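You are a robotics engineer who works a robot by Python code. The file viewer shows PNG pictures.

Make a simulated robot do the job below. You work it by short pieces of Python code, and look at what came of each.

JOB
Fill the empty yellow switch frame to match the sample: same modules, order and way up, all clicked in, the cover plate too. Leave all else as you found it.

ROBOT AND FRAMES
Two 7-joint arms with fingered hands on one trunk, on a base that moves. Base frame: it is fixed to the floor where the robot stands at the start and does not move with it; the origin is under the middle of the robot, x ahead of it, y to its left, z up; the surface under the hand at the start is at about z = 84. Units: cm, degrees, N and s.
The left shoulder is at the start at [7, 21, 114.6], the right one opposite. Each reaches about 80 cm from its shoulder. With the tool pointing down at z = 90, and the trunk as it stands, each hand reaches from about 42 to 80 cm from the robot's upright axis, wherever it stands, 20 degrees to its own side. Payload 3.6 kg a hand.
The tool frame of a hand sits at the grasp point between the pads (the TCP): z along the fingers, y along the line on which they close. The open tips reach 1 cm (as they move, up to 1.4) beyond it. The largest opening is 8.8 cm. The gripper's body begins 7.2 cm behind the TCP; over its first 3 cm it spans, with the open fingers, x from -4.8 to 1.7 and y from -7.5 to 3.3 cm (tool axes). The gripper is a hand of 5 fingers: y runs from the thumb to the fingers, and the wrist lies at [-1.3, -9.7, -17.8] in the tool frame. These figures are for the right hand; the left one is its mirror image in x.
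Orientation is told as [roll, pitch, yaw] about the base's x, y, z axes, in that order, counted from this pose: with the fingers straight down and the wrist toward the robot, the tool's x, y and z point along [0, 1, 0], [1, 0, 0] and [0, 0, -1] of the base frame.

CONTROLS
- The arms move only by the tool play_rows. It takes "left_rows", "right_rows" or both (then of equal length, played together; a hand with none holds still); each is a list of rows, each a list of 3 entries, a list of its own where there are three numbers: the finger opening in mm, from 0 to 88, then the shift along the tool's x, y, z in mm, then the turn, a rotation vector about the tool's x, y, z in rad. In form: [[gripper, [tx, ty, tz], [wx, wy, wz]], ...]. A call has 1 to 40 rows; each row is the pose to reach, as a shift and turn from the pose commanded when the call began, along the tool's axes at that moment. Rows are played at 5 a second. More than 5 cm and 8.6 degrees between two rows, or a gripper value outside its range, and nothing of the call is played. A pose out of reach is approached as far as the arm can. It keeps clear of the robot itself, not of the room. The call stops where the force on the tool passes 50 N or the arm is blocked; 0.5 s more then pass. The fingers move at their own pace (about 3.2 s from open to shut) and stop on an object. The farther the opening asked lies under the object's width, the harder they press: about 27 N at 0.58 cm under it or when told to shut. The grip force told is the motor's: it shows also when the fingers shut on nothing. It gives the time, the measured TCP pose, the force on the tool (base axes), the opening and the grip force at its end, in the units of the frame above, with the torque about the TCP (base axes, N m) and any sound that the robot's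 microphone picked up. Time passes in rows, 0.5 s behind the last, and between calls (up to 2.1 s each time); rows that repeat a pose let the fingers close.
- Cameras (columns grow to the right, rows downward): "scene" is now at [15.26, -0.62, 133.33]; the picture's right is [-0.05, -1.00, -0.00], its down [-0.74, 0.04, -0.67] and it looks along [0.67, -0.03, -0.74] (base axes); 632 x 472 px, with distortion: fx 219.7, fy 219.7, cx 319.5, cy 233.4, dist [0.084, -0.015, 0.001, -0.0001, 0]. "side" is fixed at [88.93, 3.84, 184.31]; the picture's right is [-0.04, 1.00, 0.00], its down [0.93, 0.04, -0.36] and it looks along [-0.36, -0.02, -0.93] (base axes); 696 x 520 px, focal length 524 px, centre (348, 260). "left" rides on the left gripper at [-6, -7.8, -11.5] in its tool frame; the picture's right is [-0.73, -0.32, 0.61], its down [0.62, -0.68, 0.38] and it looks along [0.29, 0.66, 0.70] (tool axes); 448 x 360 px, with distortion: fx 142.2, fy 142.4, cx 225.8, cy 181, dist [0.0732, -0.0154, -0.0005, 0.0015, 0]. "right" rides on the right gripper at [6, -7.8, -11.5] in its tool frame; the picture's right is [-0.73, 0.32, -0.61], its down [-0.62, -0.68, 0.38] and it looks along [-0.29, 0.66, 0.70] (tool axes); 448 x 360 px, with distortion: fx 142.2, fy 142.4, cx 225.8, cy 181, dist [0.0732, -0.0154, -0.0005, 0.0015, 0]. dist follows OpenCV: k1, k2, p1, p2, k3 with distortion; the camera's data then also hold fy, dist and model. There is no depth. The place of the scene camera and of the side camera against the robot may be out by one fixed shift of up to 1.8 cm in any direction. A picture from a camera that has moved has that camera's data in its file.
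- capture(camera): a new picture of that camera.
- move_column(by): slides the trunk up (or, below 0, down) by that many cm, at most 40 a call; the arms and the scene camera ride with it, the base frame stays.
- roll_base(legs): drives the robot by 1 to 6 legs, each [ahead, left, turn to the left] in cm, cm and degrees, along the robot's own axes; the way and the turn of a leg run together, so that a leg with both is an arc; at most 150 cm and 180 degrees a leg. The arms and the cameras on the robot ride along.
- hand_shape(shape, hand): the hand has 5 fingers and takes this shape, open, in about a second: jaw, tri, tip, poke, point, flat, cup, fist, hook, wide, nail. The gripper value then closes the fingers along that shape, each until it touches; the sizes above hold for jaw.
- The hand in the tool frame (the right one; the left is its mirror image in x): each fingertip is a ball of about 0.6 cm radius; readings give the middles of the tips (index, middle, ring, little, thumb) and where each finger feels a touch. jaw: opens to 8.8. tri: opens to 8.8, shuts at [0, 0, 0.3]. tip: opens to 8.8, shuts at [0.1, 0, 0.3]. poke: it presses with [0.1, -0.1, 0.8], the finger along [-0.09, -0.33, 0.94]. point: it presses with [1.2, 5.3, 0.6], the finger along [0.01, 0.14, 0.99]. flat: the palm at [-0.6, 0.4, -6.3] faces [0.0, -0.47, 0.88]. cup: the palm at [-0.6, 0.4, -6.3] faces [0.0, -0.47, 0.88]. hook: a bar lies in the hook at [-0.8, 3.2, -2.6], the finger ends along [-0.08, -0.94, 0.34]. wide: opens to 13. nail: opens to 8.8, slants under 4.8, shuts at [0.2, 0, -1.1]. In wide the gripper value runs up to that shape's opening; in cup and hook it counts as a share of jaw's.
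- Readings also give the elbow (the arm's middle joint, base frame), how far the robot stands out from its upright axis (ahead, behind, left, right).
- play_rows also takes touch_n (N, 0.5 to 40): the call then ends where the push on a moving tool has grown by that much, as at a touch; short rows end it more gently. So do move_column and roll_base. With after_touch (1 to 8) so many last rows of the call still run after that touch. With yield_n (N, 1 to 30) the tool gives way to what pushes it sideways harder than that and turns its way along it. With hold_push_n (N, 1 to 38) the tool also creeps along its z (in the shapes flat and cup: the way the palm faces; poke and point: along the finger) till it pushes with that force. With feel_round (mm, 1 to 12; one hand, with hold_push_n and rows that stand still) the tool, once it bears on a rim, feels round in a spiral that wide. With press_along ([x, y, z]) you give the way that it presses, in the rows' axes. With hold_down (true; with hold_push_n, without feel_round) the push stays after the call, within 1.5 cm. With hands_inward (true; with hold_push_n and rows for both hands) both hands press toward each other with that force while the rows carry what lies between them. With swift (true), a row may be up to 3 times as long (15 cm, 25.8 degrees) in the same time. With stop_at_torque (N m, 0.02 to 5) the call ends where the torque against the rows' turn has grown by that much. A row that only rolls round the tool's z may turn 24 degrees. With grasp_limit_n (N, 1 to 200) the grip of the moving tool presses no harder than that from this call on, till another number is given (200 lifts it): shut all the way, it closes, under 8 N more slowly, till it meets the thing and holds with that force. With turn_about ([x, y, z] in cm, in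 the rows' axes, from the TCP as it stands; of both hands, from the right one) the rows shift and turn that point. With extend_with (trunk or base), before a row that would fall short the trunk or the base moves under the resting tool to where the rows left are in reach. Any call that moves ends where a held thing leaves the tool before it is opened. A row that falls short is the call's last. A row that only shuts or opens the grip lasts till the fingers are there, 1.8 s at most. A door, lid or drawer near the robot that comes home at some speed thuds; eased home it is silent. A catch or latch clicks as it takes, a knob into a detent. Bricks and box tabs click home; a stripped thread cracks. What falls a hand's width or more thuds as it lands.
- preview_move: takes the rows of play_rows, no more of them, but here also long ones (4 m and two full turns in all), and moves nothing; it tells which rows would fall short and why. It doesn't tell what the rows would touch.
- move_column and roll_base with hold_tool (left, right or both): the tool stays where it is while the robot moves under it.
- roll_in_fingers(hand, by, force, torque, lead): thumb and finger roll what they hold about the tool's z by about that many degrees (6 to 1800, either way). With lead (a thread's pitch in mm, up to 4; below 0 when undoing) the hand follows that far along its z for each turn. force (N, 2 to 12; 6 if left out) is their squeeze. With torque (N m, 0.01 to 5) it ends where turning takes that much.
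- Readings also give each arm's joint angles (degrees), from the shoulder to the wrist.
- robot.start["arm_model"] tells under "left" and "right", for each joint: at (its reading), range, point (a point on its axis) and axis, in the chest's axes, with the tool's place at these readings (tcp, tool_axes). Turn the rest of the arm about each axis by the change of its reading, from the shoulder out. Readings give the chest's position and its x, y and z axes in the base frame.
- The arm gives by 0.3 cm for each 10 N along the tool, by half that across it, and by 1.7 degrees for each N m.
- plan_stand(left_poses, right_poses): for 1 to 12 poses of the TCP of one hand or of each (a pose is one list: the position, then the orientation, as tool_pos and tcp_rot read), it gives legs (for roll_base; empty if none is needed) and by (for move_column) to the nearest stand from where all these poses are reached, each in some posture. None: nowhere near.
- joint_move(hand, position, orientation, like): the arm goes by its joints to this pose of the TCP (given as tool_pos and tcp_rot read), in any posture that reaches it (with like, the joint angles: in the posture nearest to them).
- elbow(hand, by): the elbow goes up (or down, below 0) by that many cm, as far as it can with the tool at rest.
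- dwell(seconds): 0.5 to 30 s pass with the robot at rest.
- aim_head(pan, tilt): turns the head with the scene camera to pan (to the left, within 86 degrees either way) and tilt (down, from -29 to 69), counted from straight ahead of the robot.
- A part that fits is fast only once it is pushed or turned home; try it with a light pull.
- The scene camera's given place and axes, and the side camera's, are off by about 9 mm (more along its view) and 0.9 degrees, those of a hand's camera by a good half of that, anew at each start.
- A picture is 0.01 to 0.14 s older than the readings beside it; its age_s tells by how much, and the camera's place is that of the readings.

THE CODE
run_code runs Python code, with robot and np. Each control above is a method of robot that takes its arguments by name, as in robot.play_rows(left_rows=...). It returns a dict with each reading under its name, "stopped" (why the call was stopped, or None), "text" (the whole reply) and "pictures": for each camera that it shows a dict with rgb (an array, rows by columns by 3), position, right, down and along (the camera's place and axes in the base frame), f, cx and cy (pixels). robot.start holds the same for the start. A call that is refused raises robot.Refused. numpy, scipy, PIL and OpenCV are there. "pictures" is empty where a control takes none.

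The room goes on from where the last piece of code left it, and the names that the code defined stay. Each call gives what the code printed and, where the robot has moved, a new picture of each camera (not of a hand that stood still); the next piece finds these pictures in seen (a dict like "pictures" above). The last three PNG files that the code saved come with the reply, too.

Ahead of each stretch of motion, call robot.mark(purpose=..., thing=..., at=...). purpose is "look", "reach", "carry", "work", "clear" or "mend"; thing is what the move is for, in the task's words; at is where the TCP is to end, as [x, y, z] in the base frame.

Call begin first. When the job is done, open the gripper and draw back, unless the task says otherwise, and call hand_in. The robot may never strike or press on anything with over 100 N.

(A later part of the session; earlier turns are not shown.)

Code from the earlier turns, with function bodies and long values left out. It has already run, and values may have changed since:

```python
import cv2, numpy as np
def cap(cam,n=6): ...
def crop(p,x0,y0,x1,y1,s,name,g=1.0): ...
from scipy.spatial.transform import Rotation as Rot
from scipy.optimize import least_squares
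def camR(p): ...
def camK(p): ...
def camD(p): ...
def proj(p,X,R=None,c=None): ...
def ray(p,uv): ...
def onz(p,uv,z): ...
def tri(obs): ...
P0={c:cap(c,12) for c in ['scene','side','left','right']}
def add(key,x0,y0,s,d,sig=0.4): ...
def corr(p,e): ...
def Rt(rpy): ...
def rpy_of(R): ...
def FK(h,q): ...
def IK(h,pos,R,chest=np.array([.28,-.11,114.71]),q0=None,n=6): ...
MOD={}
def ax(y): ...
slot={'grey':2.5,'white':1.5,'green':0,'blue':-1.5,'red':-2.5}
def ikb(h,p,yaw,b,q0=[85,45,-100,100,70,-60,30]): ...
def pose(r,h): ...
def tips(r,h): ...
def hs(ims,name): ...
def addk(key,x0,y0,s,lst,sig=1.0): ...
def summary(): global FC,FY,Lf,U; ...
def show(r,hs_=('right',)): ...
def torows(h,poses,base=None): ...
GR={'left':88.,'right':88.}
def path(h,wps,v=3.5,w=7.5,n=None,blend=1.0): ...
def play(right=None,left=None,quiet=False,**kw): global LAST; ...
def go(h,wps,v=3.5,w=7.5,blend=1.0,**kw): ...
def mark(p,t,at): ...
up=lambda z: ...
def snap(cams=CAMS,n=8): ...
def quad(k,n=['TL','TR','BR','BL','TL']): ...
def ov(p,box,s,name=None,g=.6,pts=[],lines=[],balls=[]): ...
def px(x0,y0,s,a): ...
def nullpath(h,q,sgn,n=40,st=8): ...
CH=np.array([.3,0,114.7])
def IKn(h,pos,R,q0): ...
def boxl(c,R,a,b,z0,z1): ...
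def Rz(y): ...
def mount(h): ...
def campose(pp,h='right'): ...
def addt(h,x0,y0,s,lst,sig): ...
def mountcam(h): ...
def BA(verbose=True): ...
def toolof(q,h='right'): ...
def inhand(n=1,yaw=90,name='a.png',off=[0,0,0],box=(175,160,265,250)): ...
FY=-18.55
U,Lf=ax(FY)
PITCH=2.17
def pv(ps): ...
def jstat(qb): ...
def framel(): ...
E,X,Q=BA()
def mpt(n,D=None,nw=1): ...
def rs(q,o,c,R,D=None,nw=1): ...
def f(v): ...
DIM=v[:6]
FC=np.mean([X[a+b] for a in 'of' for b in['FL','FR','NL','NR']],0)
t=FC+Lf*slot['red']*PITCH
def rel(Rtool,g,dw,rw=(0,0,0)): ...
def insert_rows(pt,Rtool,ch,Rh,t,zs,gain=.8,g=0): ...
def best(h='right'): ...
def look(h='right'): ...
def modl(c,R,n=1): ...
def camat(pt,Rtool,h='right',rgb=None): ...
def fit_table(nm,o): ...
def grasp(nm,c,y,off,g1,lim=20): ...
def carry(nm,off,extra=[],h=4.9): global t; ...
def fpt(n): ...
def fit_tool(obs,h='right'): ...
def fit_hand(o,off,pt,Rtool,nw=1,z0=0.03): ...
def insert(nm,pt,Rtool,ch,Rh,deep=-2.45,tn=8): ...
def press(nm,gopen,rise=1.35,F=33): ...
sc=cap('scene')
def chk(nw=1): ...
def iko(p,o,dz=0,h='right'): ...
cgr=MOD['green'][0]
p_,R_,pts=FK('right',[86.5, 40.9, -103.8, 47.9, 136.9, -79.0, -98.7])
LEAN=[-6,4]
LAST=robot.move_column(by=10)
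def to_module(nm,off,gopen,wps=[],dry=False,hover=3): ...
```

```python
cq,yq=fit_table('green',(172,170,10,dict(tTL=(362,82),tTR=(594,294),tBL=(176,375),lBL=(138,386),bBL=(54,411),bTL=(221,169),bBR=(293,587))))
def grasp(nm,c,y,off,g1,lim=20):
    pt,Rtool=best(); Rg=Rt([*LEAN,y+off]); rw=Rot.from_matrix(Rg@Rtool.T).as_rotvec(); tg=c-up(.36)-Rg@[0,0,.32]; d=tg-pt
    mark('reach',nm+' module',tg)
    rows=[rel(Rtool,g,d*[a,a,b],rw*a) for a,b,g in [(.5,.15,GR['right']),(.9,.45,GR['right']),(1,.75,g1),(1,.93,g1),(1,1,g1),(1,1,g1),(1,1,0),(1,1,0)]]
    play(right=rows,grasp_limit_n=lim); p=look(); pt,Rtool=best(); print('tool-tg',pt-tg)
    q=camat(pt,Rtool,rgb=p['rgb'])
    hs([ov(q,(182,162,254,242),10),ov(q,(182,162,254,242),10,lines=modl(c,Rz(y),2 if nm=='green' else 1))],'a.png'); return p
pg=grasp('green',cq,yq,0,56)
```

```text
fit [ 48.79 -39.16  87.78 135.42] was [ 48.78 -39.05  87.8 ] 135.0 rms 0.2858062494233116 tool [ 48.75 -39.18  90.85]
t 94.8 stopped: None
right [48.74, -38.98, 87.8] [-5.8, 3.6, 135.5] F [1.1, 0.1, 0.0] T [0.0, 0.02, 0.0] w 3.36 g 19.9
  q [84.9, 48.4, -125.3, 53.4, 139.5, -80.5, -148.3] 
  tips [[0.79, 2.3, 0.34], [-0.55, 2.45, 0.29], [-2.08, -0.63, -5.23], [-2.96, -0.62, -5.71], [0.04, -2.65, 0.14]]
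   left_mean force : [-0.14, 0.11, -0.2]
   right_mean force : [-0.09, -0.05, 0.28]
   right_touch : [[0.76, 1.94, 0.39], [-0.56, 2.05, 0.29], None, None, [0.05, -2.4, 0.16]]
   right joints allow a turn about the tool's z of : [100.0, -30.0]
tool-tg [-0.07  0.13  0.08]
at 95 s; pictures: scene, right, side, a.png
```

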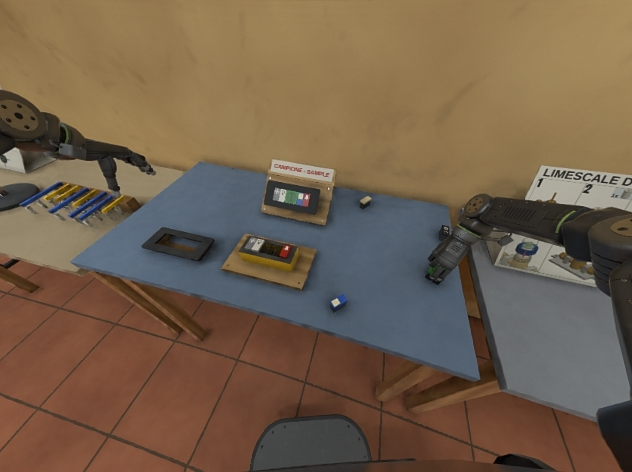

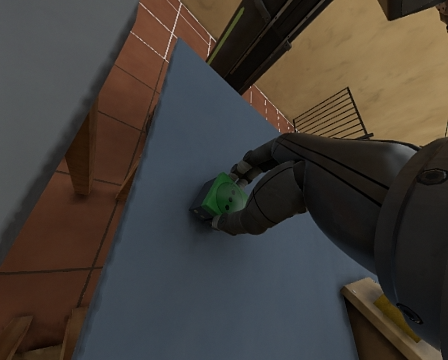

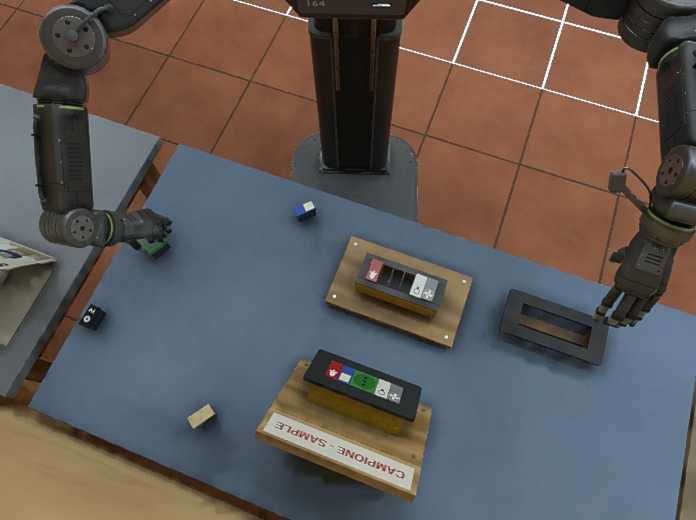

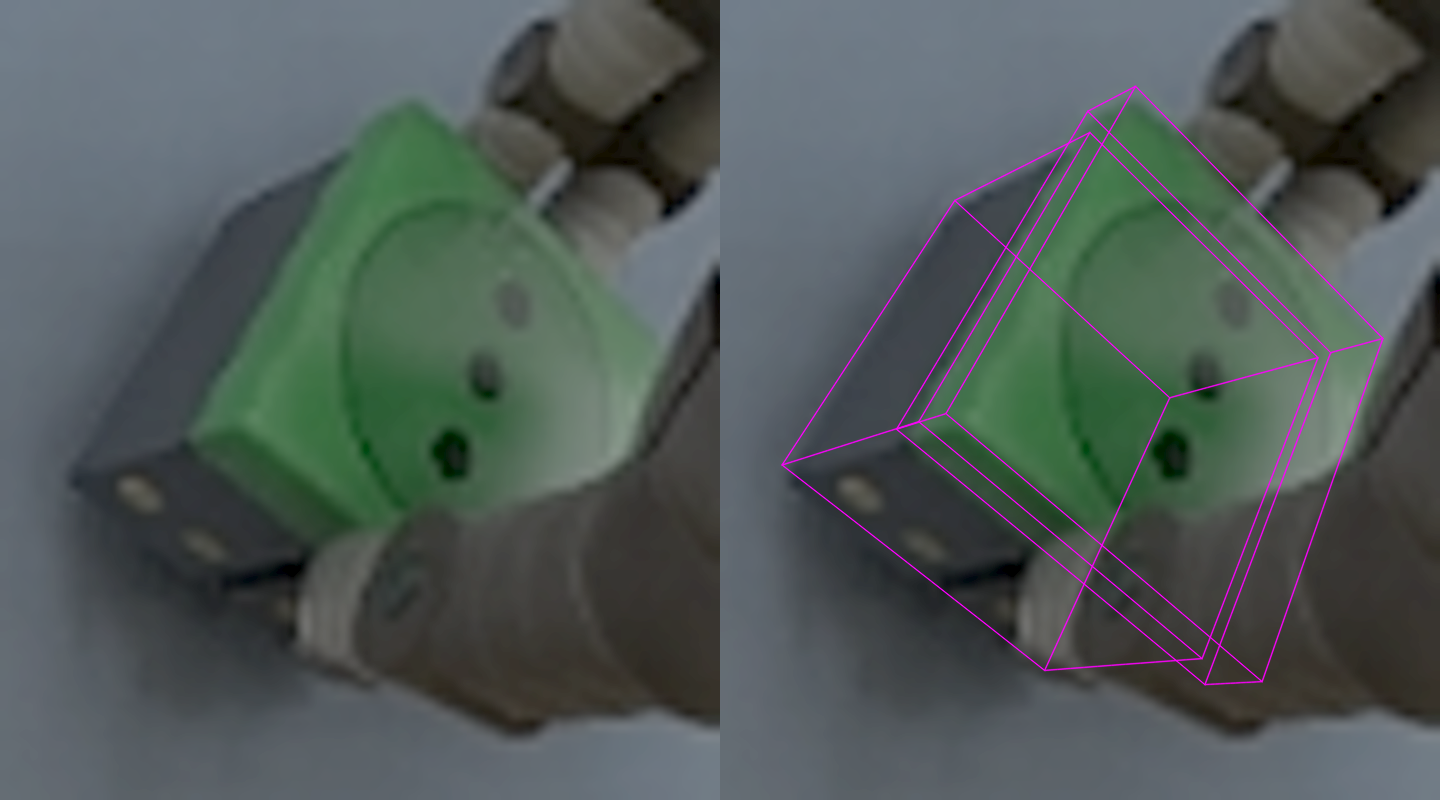

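```python
def fit_hand(o,off,pt,Rtool,nw=1,z0=0.0,sr=[2,1.5,2]):
    q=camat(pt,Rtool); T=LAST['right_touch']; ym=((T[0][1]+T[1][1])/2+T[4][1])/2
    def P_(v): return pt+Rtool@v[:3],Rtool@Rot.from_rotvec(np.radians(v[3:])).as_matrix()@Rt([*LEAN,off]).T
    s=least_squares(lambda v:np.r_[rs(q,o,*P_(v),nw=nw),(v[:3]-[0,ym+.03,z0])/[.2,.06,.1],v[3:]/sr],np.zeros(6))
    ch,Rh=P_(s.x); print('in hand',s.x,'rms',np.sqrt(np.mean(s.fun**2)))
    print('tips in module',((np.array(LAST['right_fingertips'])[[0,1,4]]@Rtool.T+pt-ch)@Rh).round(2).tolist())
    print('top',(ch-t)@Rz(FY),'bottom',(ch+Rh@[0,0,-DIM[5]]-t)@Rz(FY),'rot',Rot.from_matrix(Rz(FY).T@Rh).as_euler('xyz',degrees=True))
    return ch,Rh
_=fit_hand((182,162,10,dict(tTL=(415,96),lTL=(367,121),bTL=(231,206),tBL=(237,430),lBL=(188,441),bBL=(64,479))),0,*best(),nw=2)
```

```text
in hand [-0.09 -0.19  0.06  1.12  0.53 -1.21] rms 0.42464579621317683
tips in module [[2.48, 0.79, -0.49], [2.61, -0.54, -0.3], [-2.46, 0.16, 0.03]]
top [  8.52 -53.29  -2.88] bottom [  8.55 -53.35  -6.43] rot [  0.76   0.8  155.06]
at 95 s; pictures: none, as the robot has not moved
```

```python
pt,Rtool=best(); d=up(-.22)+Rtool@[0,-.08,0]
mark('mend','green module',pt+d)
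play(right=[rel(Rtool,48,[0,0,0]),rel(Rtool,48,d),rel(Rtool,48,d),rel(Rtool,0,d),rel(Rtool,0,d)])
pg=look(); pt,Rtool=best(); print(pt); ov(pg,(182,162,254,242),10,'a.png')
```

```text
t 98.1 stopped: None
right [48.65, -38.87, 87.59] [-5.9, 3.6, 135.5] F [0.0, 0.9, 0.0] T [-0.04, -0.02, 0.0] w 3.48 g 20.3
  q [84.4, 48.0, -125.0, 52.5, 139.6, -80.6, -148.7] 
  tips [[0.64, 2.32, 0.29], [-0.68, 2.51, 0.31], [-2.01, -0.63, -5.17], [-2.95, -0.66, -5.63], [-0.03, -2.66, 0.33]]
   left_mean force : [-0.02, -0.12, -0.09]
   right_mean force : [0.09, 0.17, 0.0]
   right_touch : [[0.7, 2.11, 0.03], [-0.67, 2.13, 0.3], None, None, [-0.01, -2.34, 0.18]]
   right joints allow a turn about the tool's z of : [110.0, -30.0]
[ 48.69 -38.98  87.58]
at 98 s; pictures: scene, side, a.png
```

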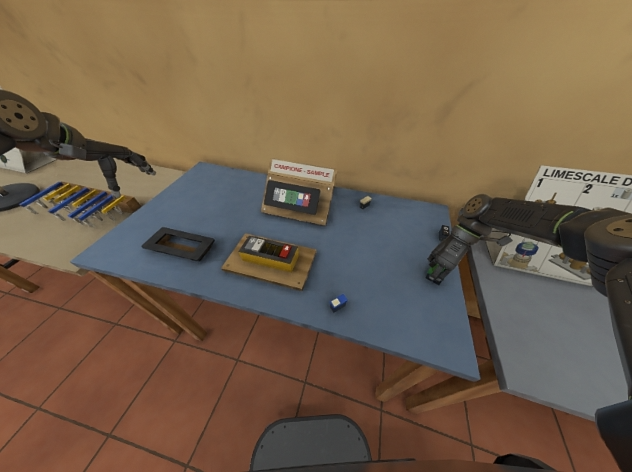

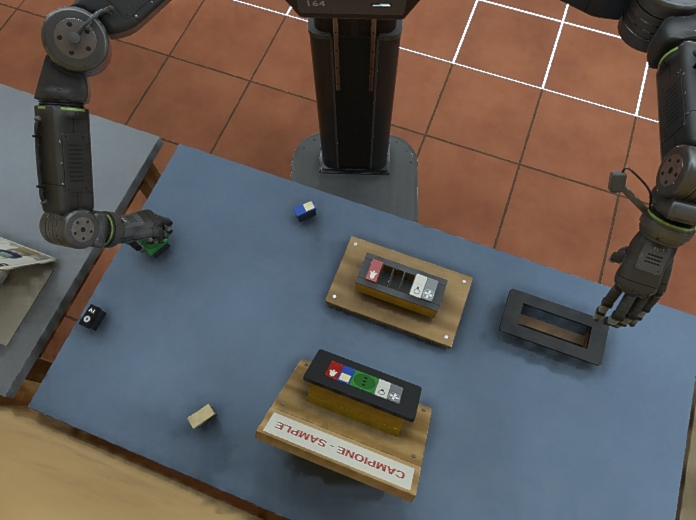

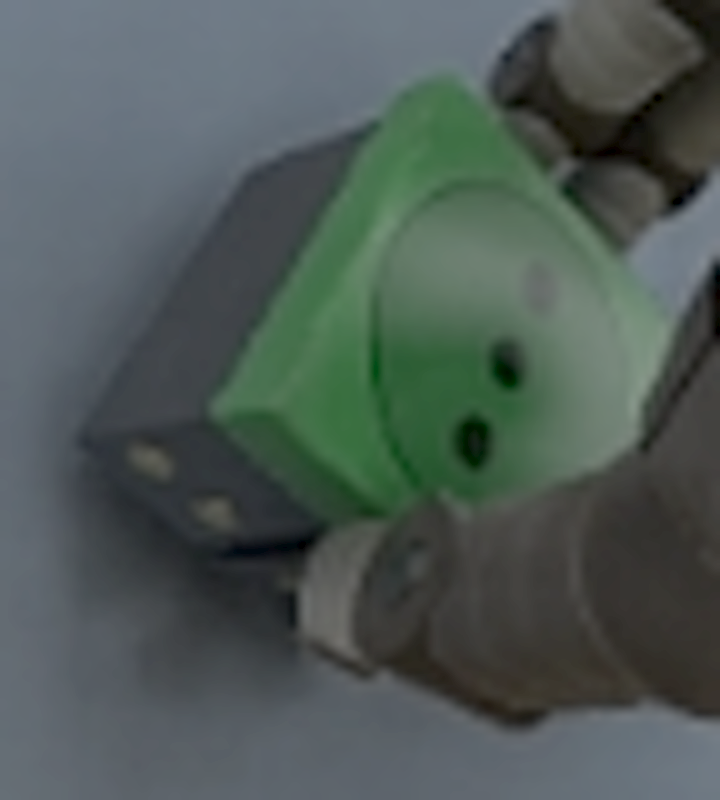

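```python
_=fit_hand((182,162,10,dict(tTL=(449,67),lTL=(400,90),bTL=(251,172),tBL=(268,407),lBL=(209,413),bBL=(78,446))),0,*best(),nw=2,z0=-.25)
def carry(nm,off,h=5.2):
    global t
    t=FC+Lf*slot[nm]*PITCH; p0,_=best(); y0=LAST['right_tcp_rot'][2]
    d=t-p0; d[2]=0; dn=d/np.linalg.norm(d); of=[*LEAN,FY+off]
    ps=path('right',[(p0+up(2.5),[*LEAN,y0],0),(p0+up(9)+d*.22,[*LEAN,y0+(FY+off-y0)*.25],0),(t+up(7.5),of,0),(t+up(h),of,0)],v=3.2,w=7,blend=.9)
    rows=torows('right',ps,best())
    s_=robot.preview_move(right_rows=rows+torows('right',[(t+up(1),of,0)],best()))['text']; print(len(ps),s_[:30]); assert 'every' in s_,s_
    mark('carry',nm+' module',t+up(1.5)); play(right=rows)
    p=look(); pt,Rtool=best(); q=camat(pt,Rtool,rgb=p['rgb']); print('tool-t',pt-t)
    ov(q,(110,130,260,290),7,'a.png')
    ov(q,(0,0,448,360),3,'b.png',lines=framel(),pts=[X['s'+a] for a in ['NL','NR','FL','FR']])
    return p
pc=carry('green',0)
```

```text
in hand [-0.07 -0.08 -0.31 -0.28  2.73 -1.01] rms 0.6441833000664445
tips in module [[2.36, 0.57, -0.88], [2.54, -0.74, -0.71], [-2.62, -0.01, -0.46]]
top [  8.38 -53.22  -2.75] bottom [  8.27 -53.36  -6.3 ] rot [  2.84  -0.59 154.84]
26 every row is in reach
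right fi
t 104.5 stopped: None
right [56.62, 10.88, 95.43] [-6.5, 3.8, -18.7] F [-0.7, 0.0, -0.9] T [-0.01, -0.02, 0.02] w 3.42 g 20.0
  q [86.2, -13.2, -107.7, 57.0, 62.1, -80.8, 93.8] 
  tips [[0.64, 2.32, 0.29], [-0.68, 2.51, 0.31], [-2.04, -0.39, -5.5], [-3.09, -0.47, -5.91], [-0.03, -2.66, 0.33]]
   right_touch : [[0.75, 2.1, 0.1], [-0.69, 2.12, 0.3], None, None, [0.03, -2.36, 0.17]]
   right joints allow a turn about the tool's z of : [10.0, -110.0]
tool-t [ 0.05 -0.16  4.76]
at 105 s; pictures: scene, right, side, a.png, b.png
```

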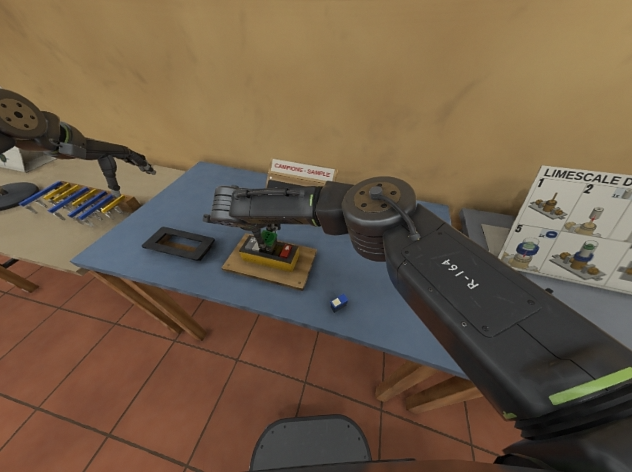

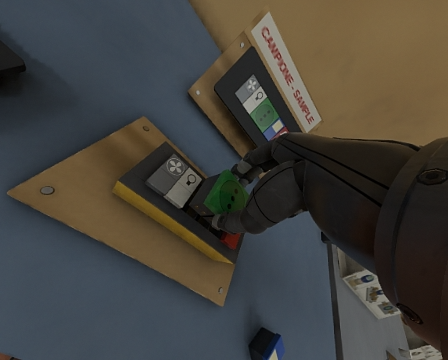

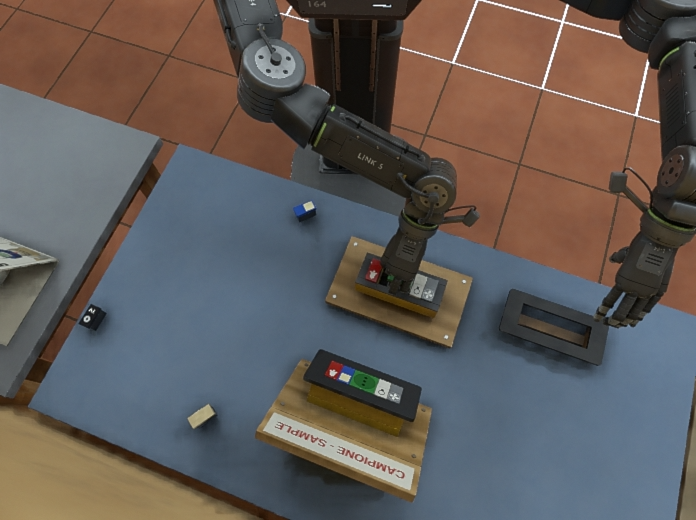

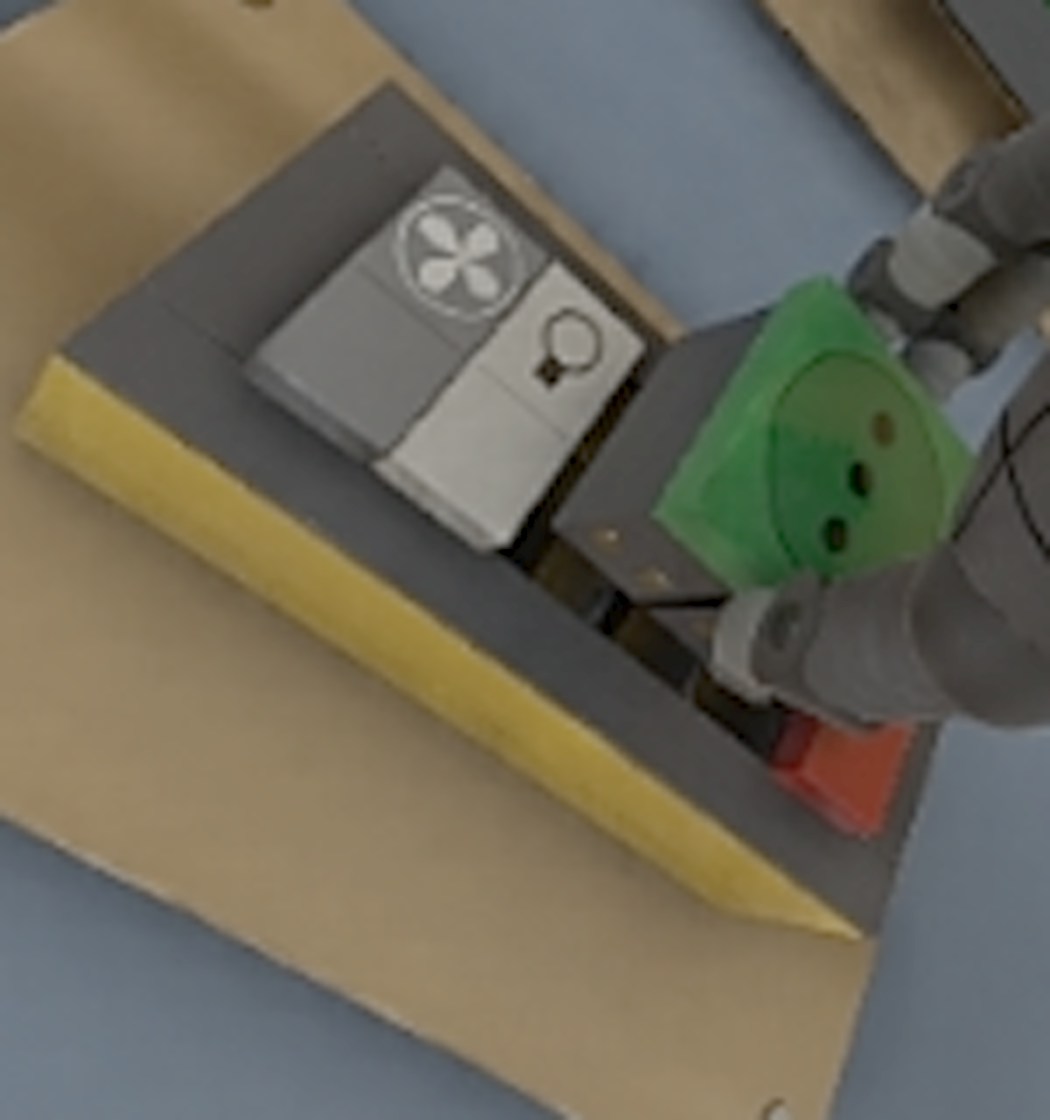

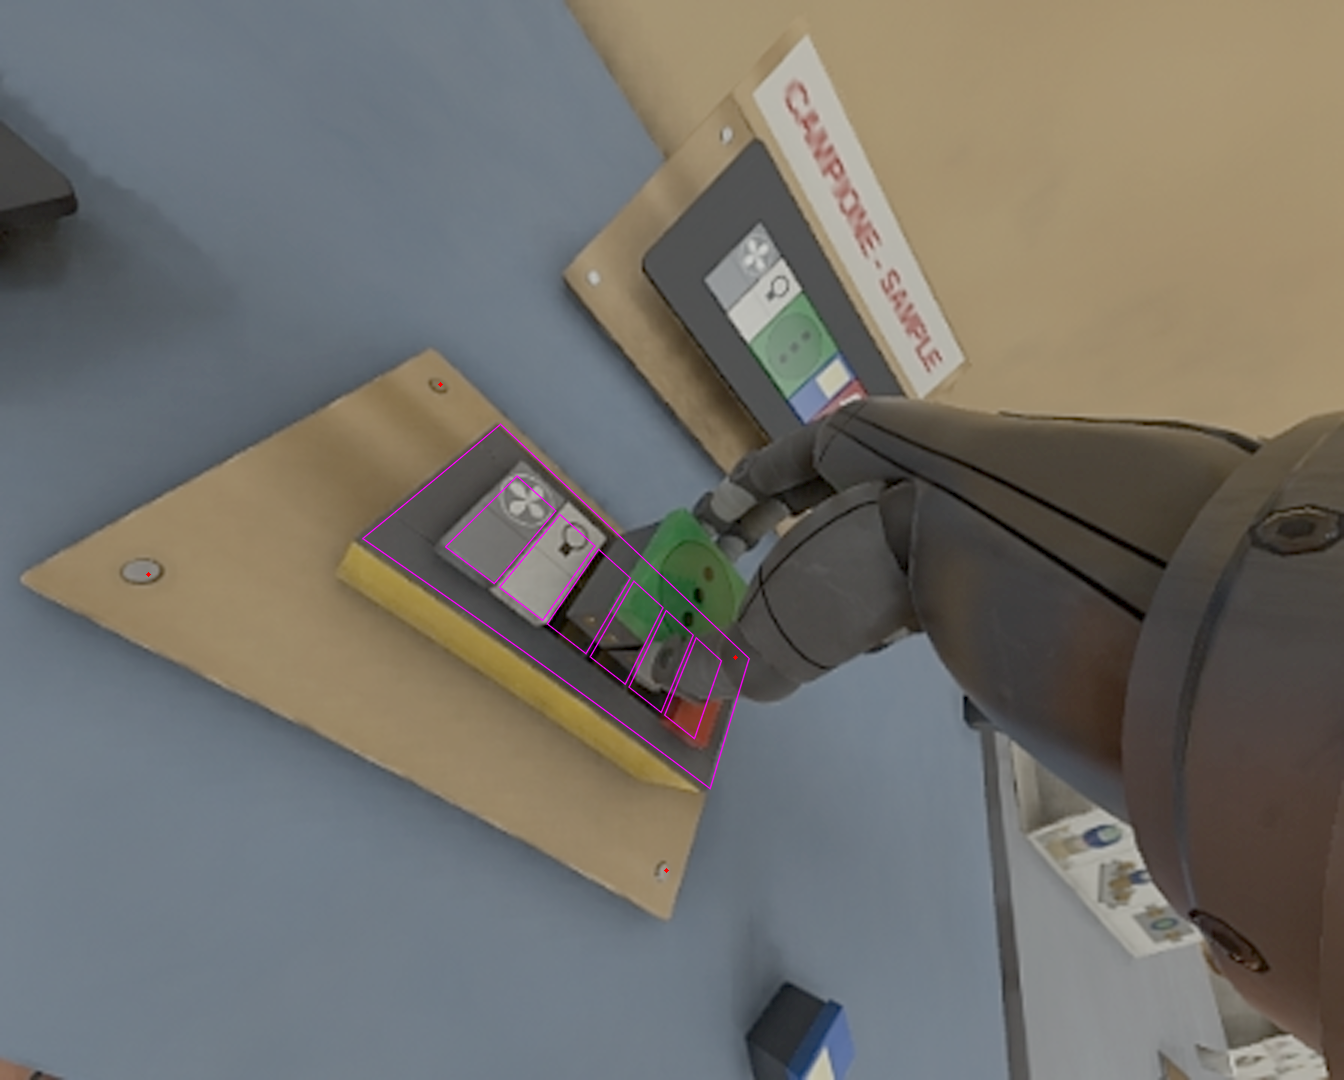

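```python
pt,Rtool=fit_tool([(110,130,7,dict(fNL=(58,345),fFL=(391,77),fNR=(877,936),dN3=(594,621),dN2=(686,696))),(0,0,3,dict(sNL=(141,571),sFL=(438,384),sNR=(664,871),mNL=(594,277),mFL=(727,134)))])
fit_hand((182,162,10,dict(tTL=(449,67),lTL=(400,90),bTL=(251,172),tBL=(268,407),lBL=(209,413),bBL=(78,446))),0,pt,Rtool,nw=2,z0=-.25,sr=[3,3,3])
ch,Rh=fit_hand((110,130,7,dict(tTL=(826,273),lTL=(790,289),bTL=(679,343),tBL=(692,511),lBL=(650,514),bBL=(551,529))),0,pt,Rtool,nw=2,z0=-.25,sr=[3,3,3])
chk(2)
sd=cap('side'); sc=cap('scene'); 
hs([ov(corr(sd,E['side']),(360,250,440,315),9,g=.5,lines=modl(ch,Rh,2)[6:8]+framel()[:1]),ov(corr(sc,E['scene']),(245,220,300,275),12,g=.5,lines=modl(ch,Rh,2)[6:]+framel()[:1])],'b.png')
```

```text
tool corr [ 0.05 -0.13  0.04 -0.06 -0.04  0.3 ] res [ 1.35  0.13 -0.19 -0.02  0.3  -0.02 -0.22 -0.1  -0.26 -0.56  0.    0.3  -0.01  0.03 -0.3   0.55 -0.01 -0.19 -0.21 -0.45]
in hand [-0.07 -0.09 -0.31 -0.25  3.12 -1.  ] rms 0.5012560755109481
tips in module [[2.36, 0.56, -0.88], [2.54, -0.75, -0.7], [-2.61, -0.02, -0.46]]
top [ 0.11 -0.28  5.12] bottom [ 0.14 -0.11  1.57] rot [ 2.71 -0.44  1.11]
in hand [-0.11 -0.15 -0.27 -0.57  5.59 -0.07] rms 0.6769759841676672
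tips in module [[2.41, 0.61, -0.89], [2.61, -0.68, -0.66], [-2.55, -0.04, -0.4]]
top [ 0.05 -0.32  5.09] bottom [ 0.1  -0.01  1.55] rot [ 5.12 -0.83  0.03]
at 105 s; pictures: a.png, b.png
```

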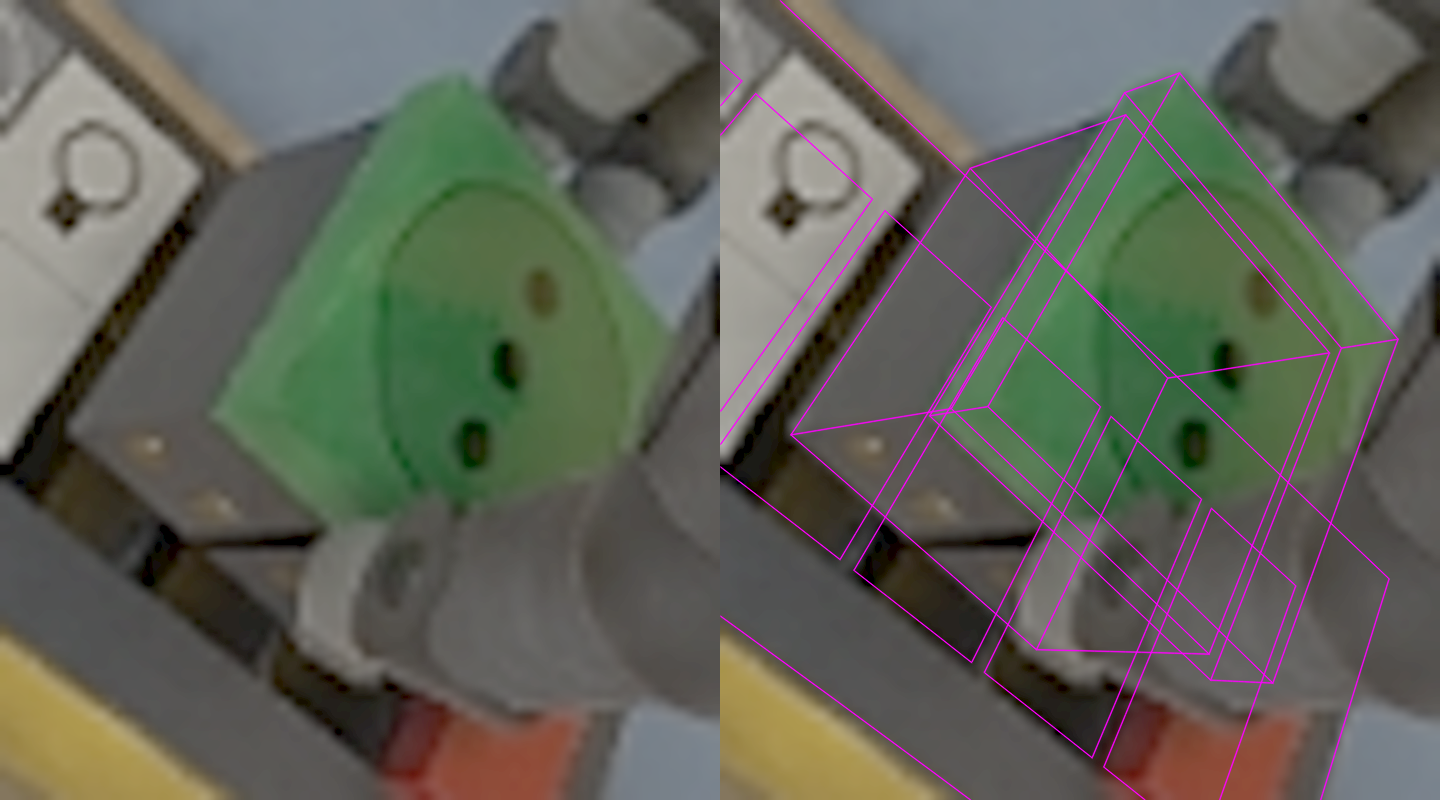

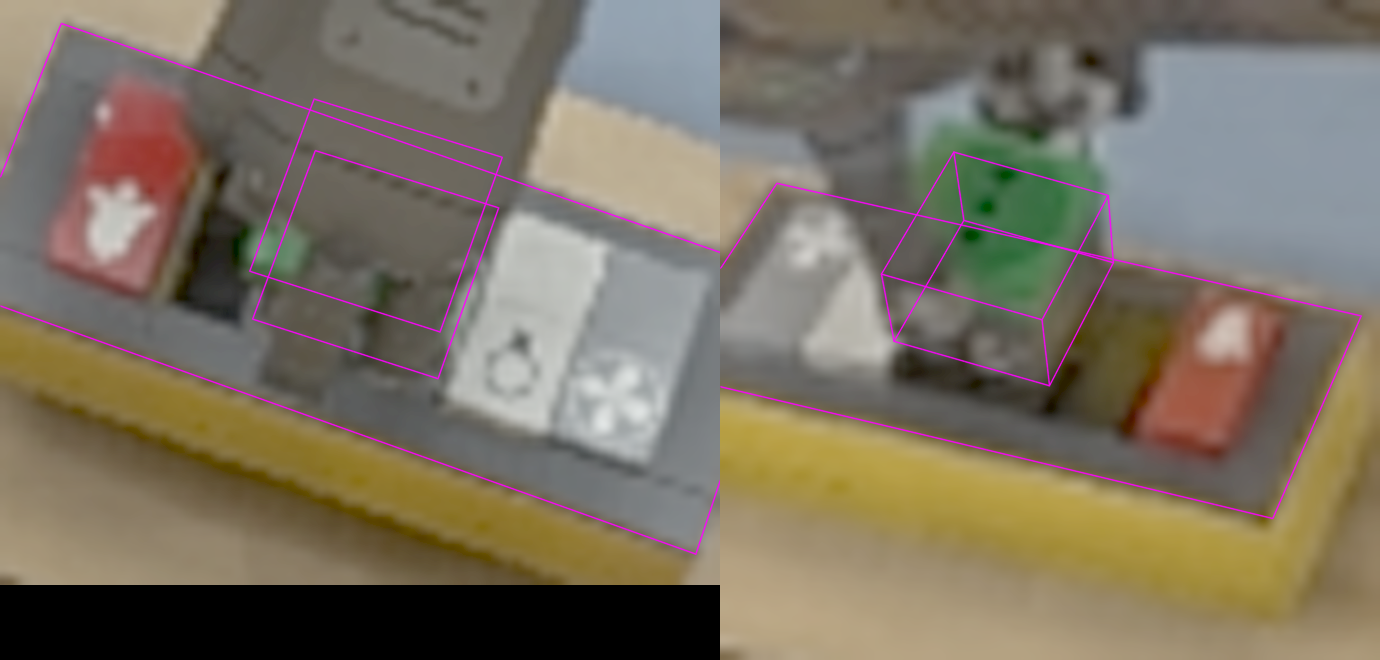

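```python
_mpt=mpt
def mpt(n,D=None,nw=1):
    if n=='C': return [0,0,0.02]
    if n=='slit': return [-DIM[3]/2,0,-DIM[5]]
    return _mpt(n,D,nw)
ch,Rh=fit_hand((182,162,10,dict(tTL=(461,69),lTL=(411,91),bTL=(245,168),lBL=(210,415),bBL=(67,432),C=(508,365),slit=(180,546))),0,pt,Rtool,nw=2,z0=-.27,sr=[3,5,3])
chk(2)
rows=insert_rows(pt,Rtool,ch,Rh,t,[1.1,.5,0,-1,-2,-2.4],gain=.9)
print(rows[2]); print(robot.preview_move(right_rows=rows)['text'])
```

```text
in hand [-0.1  -0.16 -0.27  0.59  7.5   0.25] rms 0.9268085753770776
tips in module [[2.43, 0.6, -0.87], [2.65, -0.69, -0.59], [-2.53, -0.09, -0.45]]
top [ 0.03 -0.31  5.09] bottom [0.02 0.12 1.56] rot [ 6.99  0.32 -0.48]
[0.0, [4.088380568390752, 0.7007636467536676, 15.023669168471251], [-0.004138473869468885, -0.110099019719004, -0.00028598474955388216]]
every row is in reach
right fingertips at the last pose, as now bent (base frame): [[59.2, 11.1, 90.9], [58.9, 9.8, 91.2], [56.5, 10.5, 97.4], [56.1, 9.6, 98.0], [54.3, 12.0, 91.4]]
at 105 s; pictures: scene, side, a.png
```

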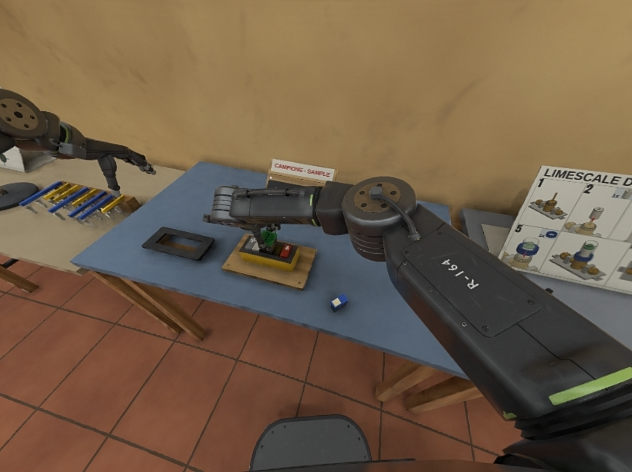

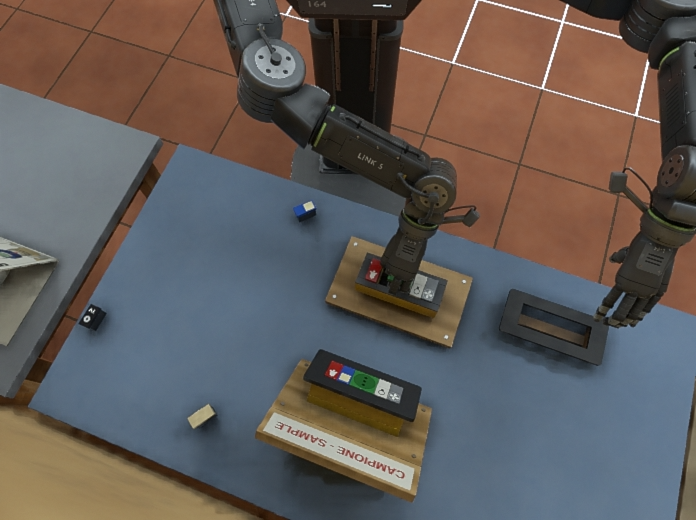

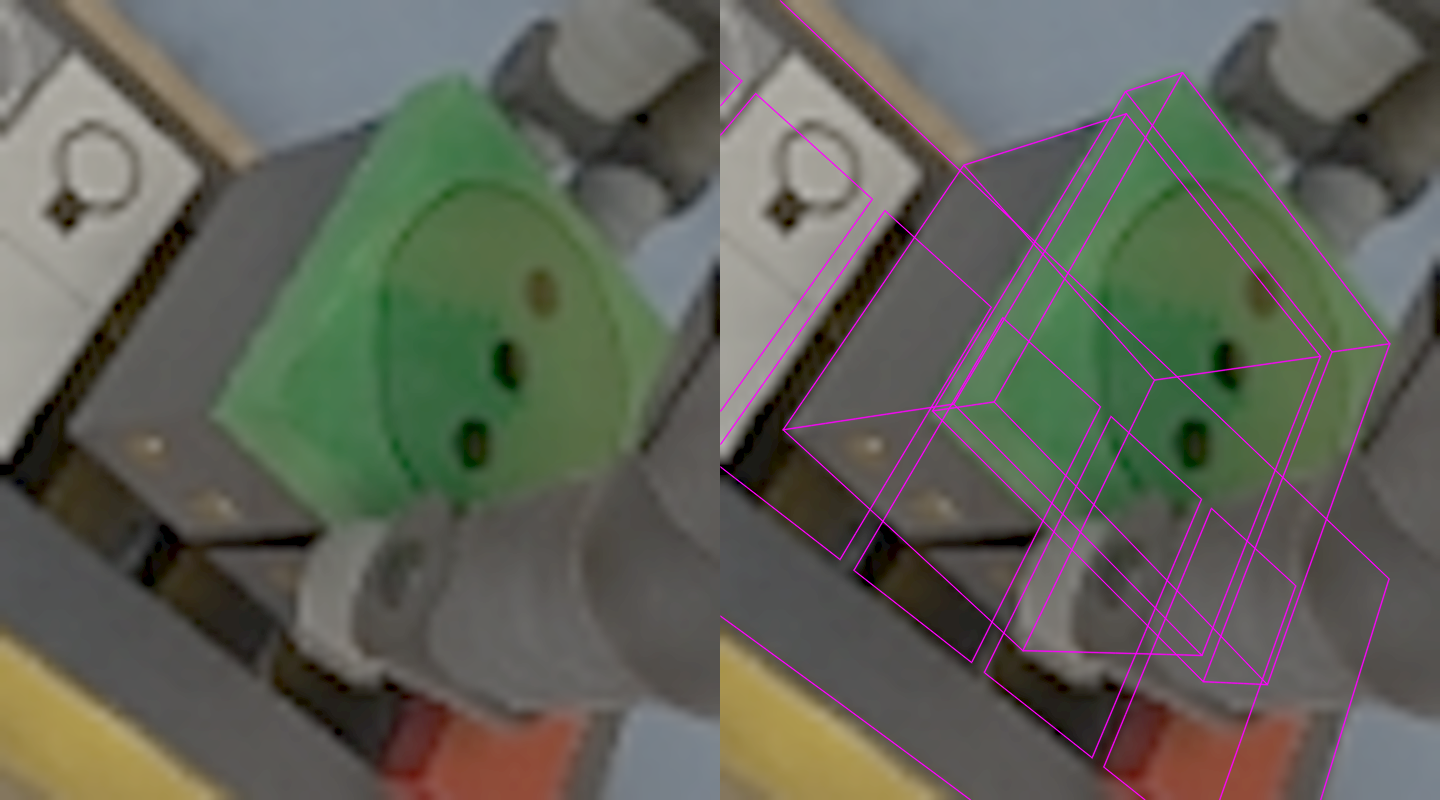

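```python
def mpt(n,D=None,nw=1):
    if n=='C': return [0,0,0.05]
    if n=='slit': return [-DIM[3]/2,0.15,-DIM[5]]
    return _mpt(n,D,nw)
og=(182,162,10,dict(tTL=(461,69),lTL=(411,91),bTL=(245,168),lBL=(210,415),bBL=(67,432),C=(508,365),slit=(180,543)))
ch,Rh=fit_hand(og,0,pt,Rtool,nw=2,z0=-.27,sr=[3,5,3])
mark('carry','green module',t+up(1.3))
rows=insert_rows(pt,Rtool,ch,Rh,t,[1.35],gain=.3)+insert_rows(pt,Rtool,ch,Rh,t,[1.05],gain=.65)+insert_rows(pt,Rtool,ch,Rh,t,[.75,.5,.4],gain=.9)
play(right=rows); pc=look(); ov(pc,(110,130,260,290),7,'a.png',g=.5); ov(pc,(0,30,280,310),4,'b.png')
```

```text
in hand [-0.09 -0.16 -0.29  0.48  6.75  0.19] rms 0.6932083183510928
tips in module [[2.43, 0.6, -0.88], [2.64, -0.69, -0.62], [-2.53, -0.09, -0.46]]
top [ 0.04 -0.31  5.11] bottom [0.03 0.08 1.57] rot [ 6.25  0.21 -0.37]
t 105.8 stopped: None
right [56.78, 11.26, 94.22] [-12.0, 3.7, -18.6] F [0.5, -0.7, -0.2] T [-0.01, -0.02, 0.01] w 3.42 g 19.8
  q [84.5, -19.9, -111.1, 45.8, 64.9, -81.6, 87.4] 
  tips [[0.64, 2.32, 0.29], [-0.68, 2.51, 0.31], [-2.04, -0.39, -5.5], [-3.09, -0.47, -5.91], [-0.03, -2.66, 0.33]]
   right_touch : [[0.68, 2.1, 0.07], [-0.71, 2.14, 0.27], None, None, [0.0, -2.27, 0.24]]
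   right joints allow a turn about the tool's z of : [0.0, -100.0]
at 106 s; pictures: scene, right, side, a.png, b.png
```

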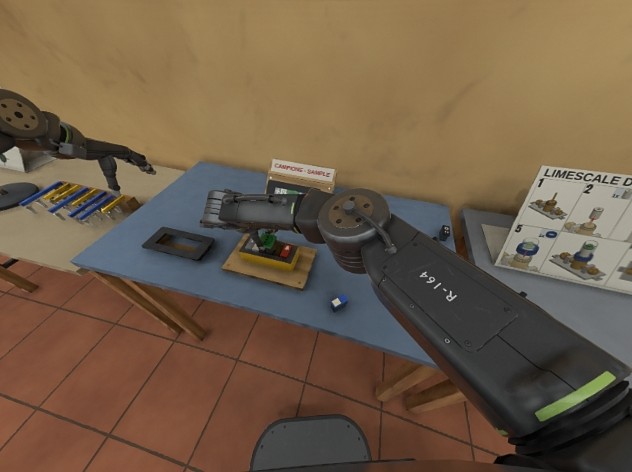

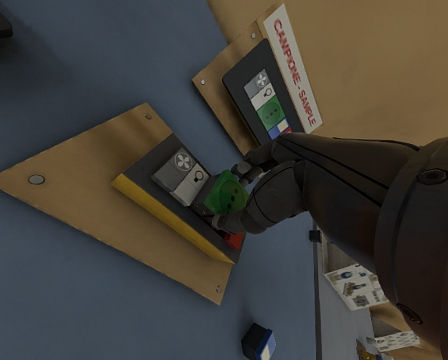

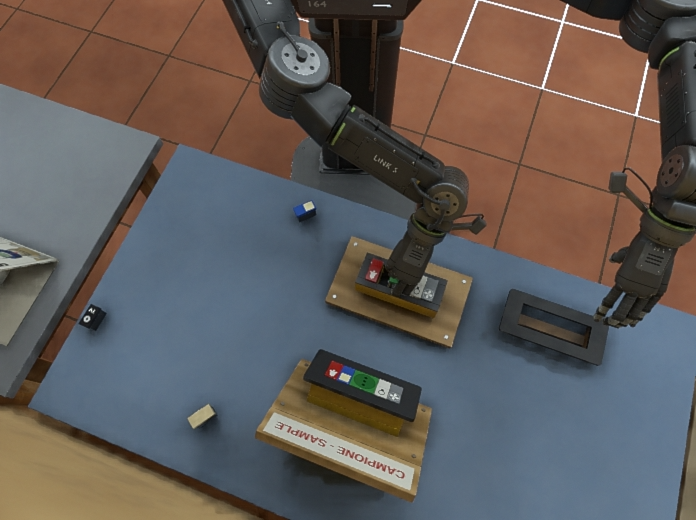

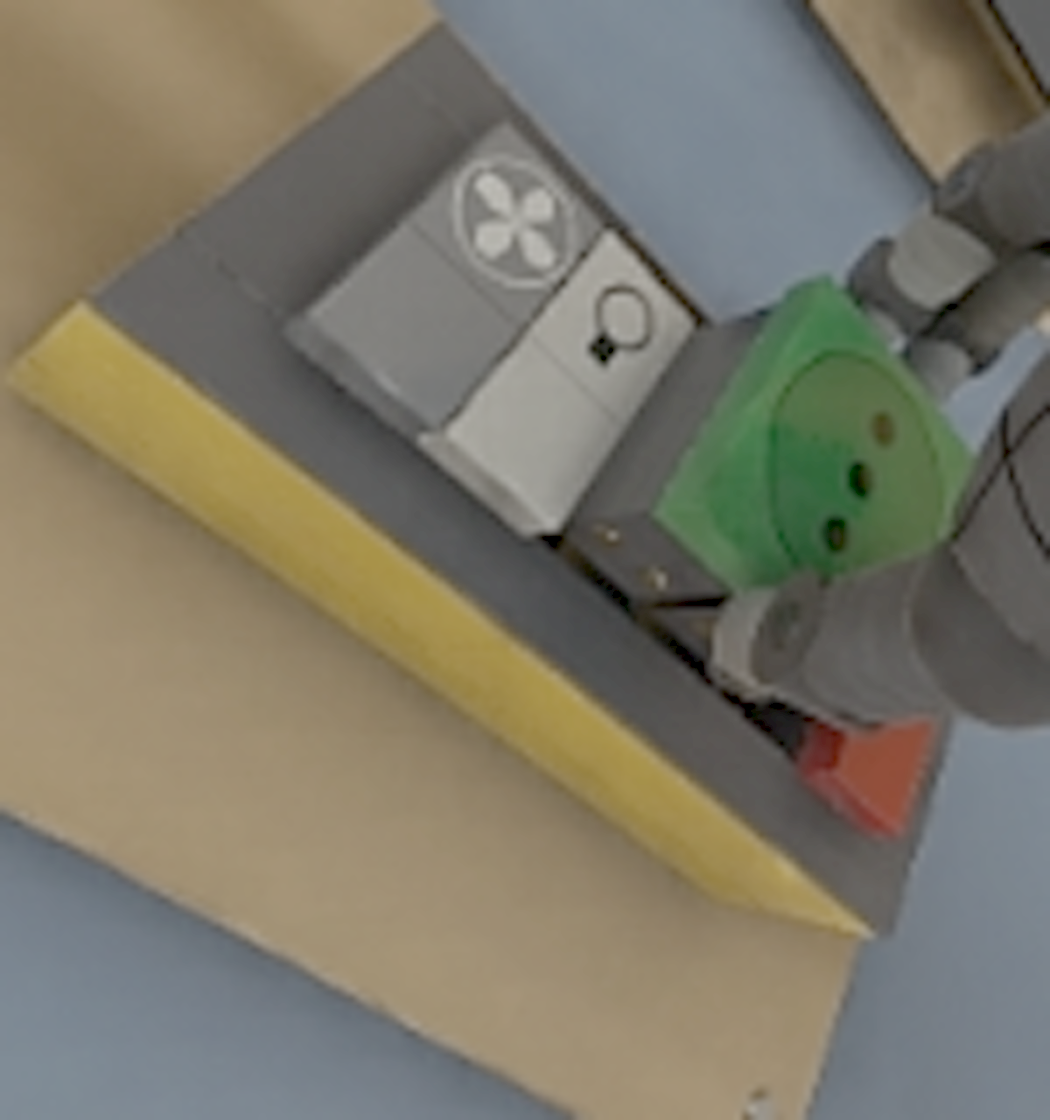

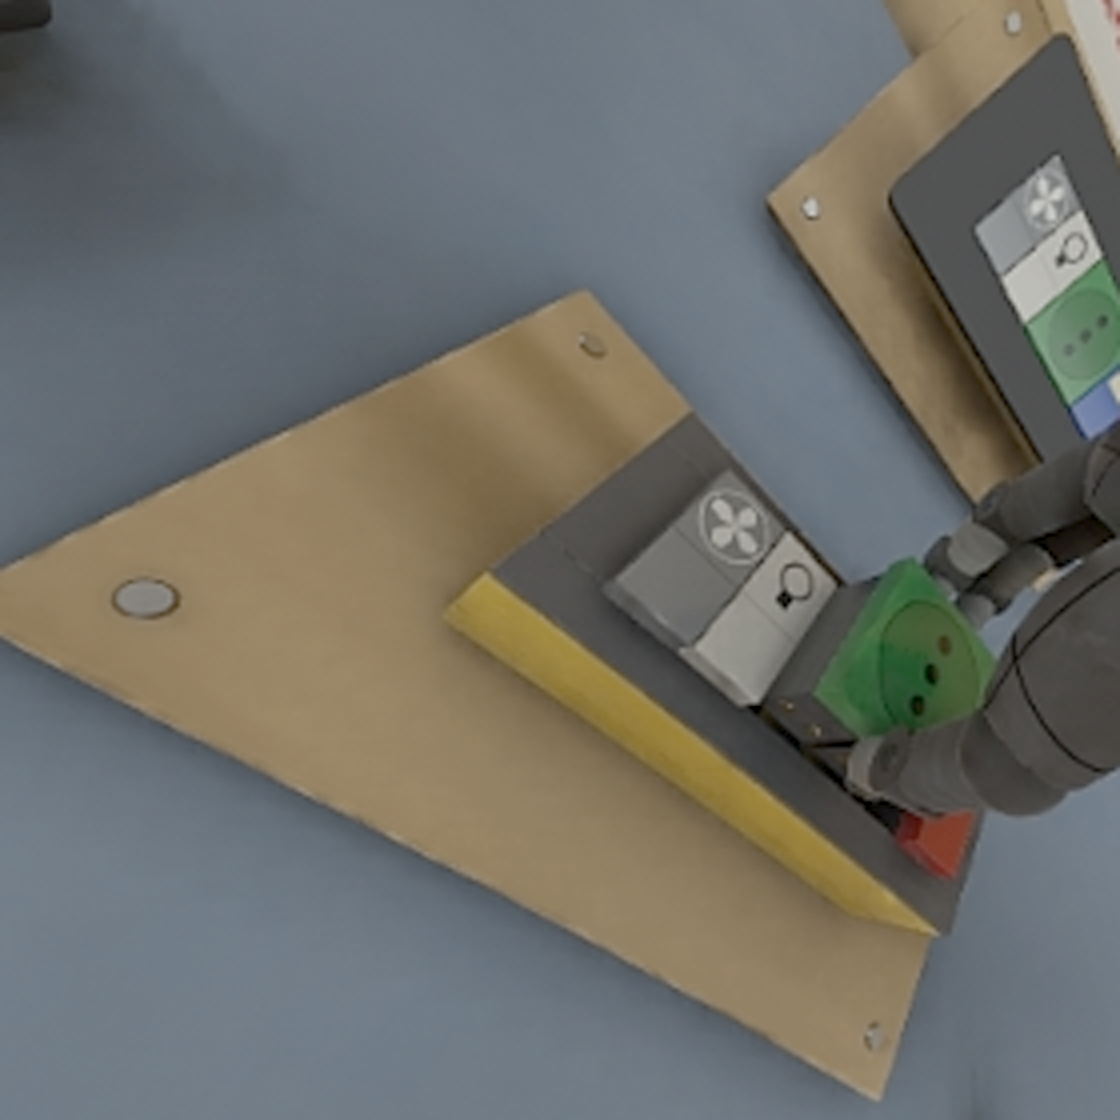

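```python
pt,Rtool=fit_tool([(110,130,7,dict(fNL=(90,297),fFL=(441,19),fNR=(890,936))),(0,30,4,dict(sNL=(146,597),sFL=(592,344),sNR=(875,1036),mNL=(812,208),mFL=(1013,22)))])
ch,Rh=fit_hand(og,0,pt,Rtool,nw=2,z0=-.27,sr=[3,5,3])
assert np.linalg.norm((ch+Rh@[0,0,-DIM[5]]-t)[:2])<.3
play(right=insert_rows(pt,Rtool,ch,Rh,t,[.3,.1,-.1,-.35,-.65,-.95,-1.25,-1.55,-1.85,-2.1],gain=0),touch_n=9)
p=look(); print(best()[0]-t); ov(p,(150,140,280,270),7,'a.png')
```

```text
tool corr [-0.01 -0.15  0.13  0.02  0.01  0.16] res [ 1.2  -0.17 -0.41 -0.03 -0.07 -0.12 -0.22  0.3   0.2   0.08 -0.1   0.24  0.1  -0.09 -0.14 -0.26]
in hand [-0.1  -0.14 -0.27  0.53  6.79  0.14] rms 0.7594655654136401
tips in module [[2.41, 0.61, -0.86], [2.62, -0.68, -0.6], [-2.55, -0.07, -0.45]]
top [0.   0.05 4.  ] bottom [-0.01  0.1   0.44] rot [ 0.79  0.23 -0.16]
t 108.2 stopped: None
right [56.71, 11.0, 92.23] [-12.0, 3.5, -18.6] F [-0.8, -0.5, 8.9] T [-0.03, 0.07, 0.0] w 3.41 g 19.9
  q [79.9, -20.3, -108.8, 42.7, 59.4, -81.0, 86.5] 
  tips [[0.72, 2.29, 0.34], [-0.75, 2.47, 0.2], [-2.04, -0.39, -5.5], [-3.09, -0.47, -5.91], [0.09, -2.66, 0.34]]
   right_touch : [[0.69, 1.99, 0.14], [-0.68, 2.05, 0.32], None, None, [0.04, -2.3, 0.14]]
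   right joints allow a turn about the tool's z of : [0.0, -100.0]
[ 0.03 -0.01  1.53]
at 108 s; pictures: scene, right, side, a.png
```

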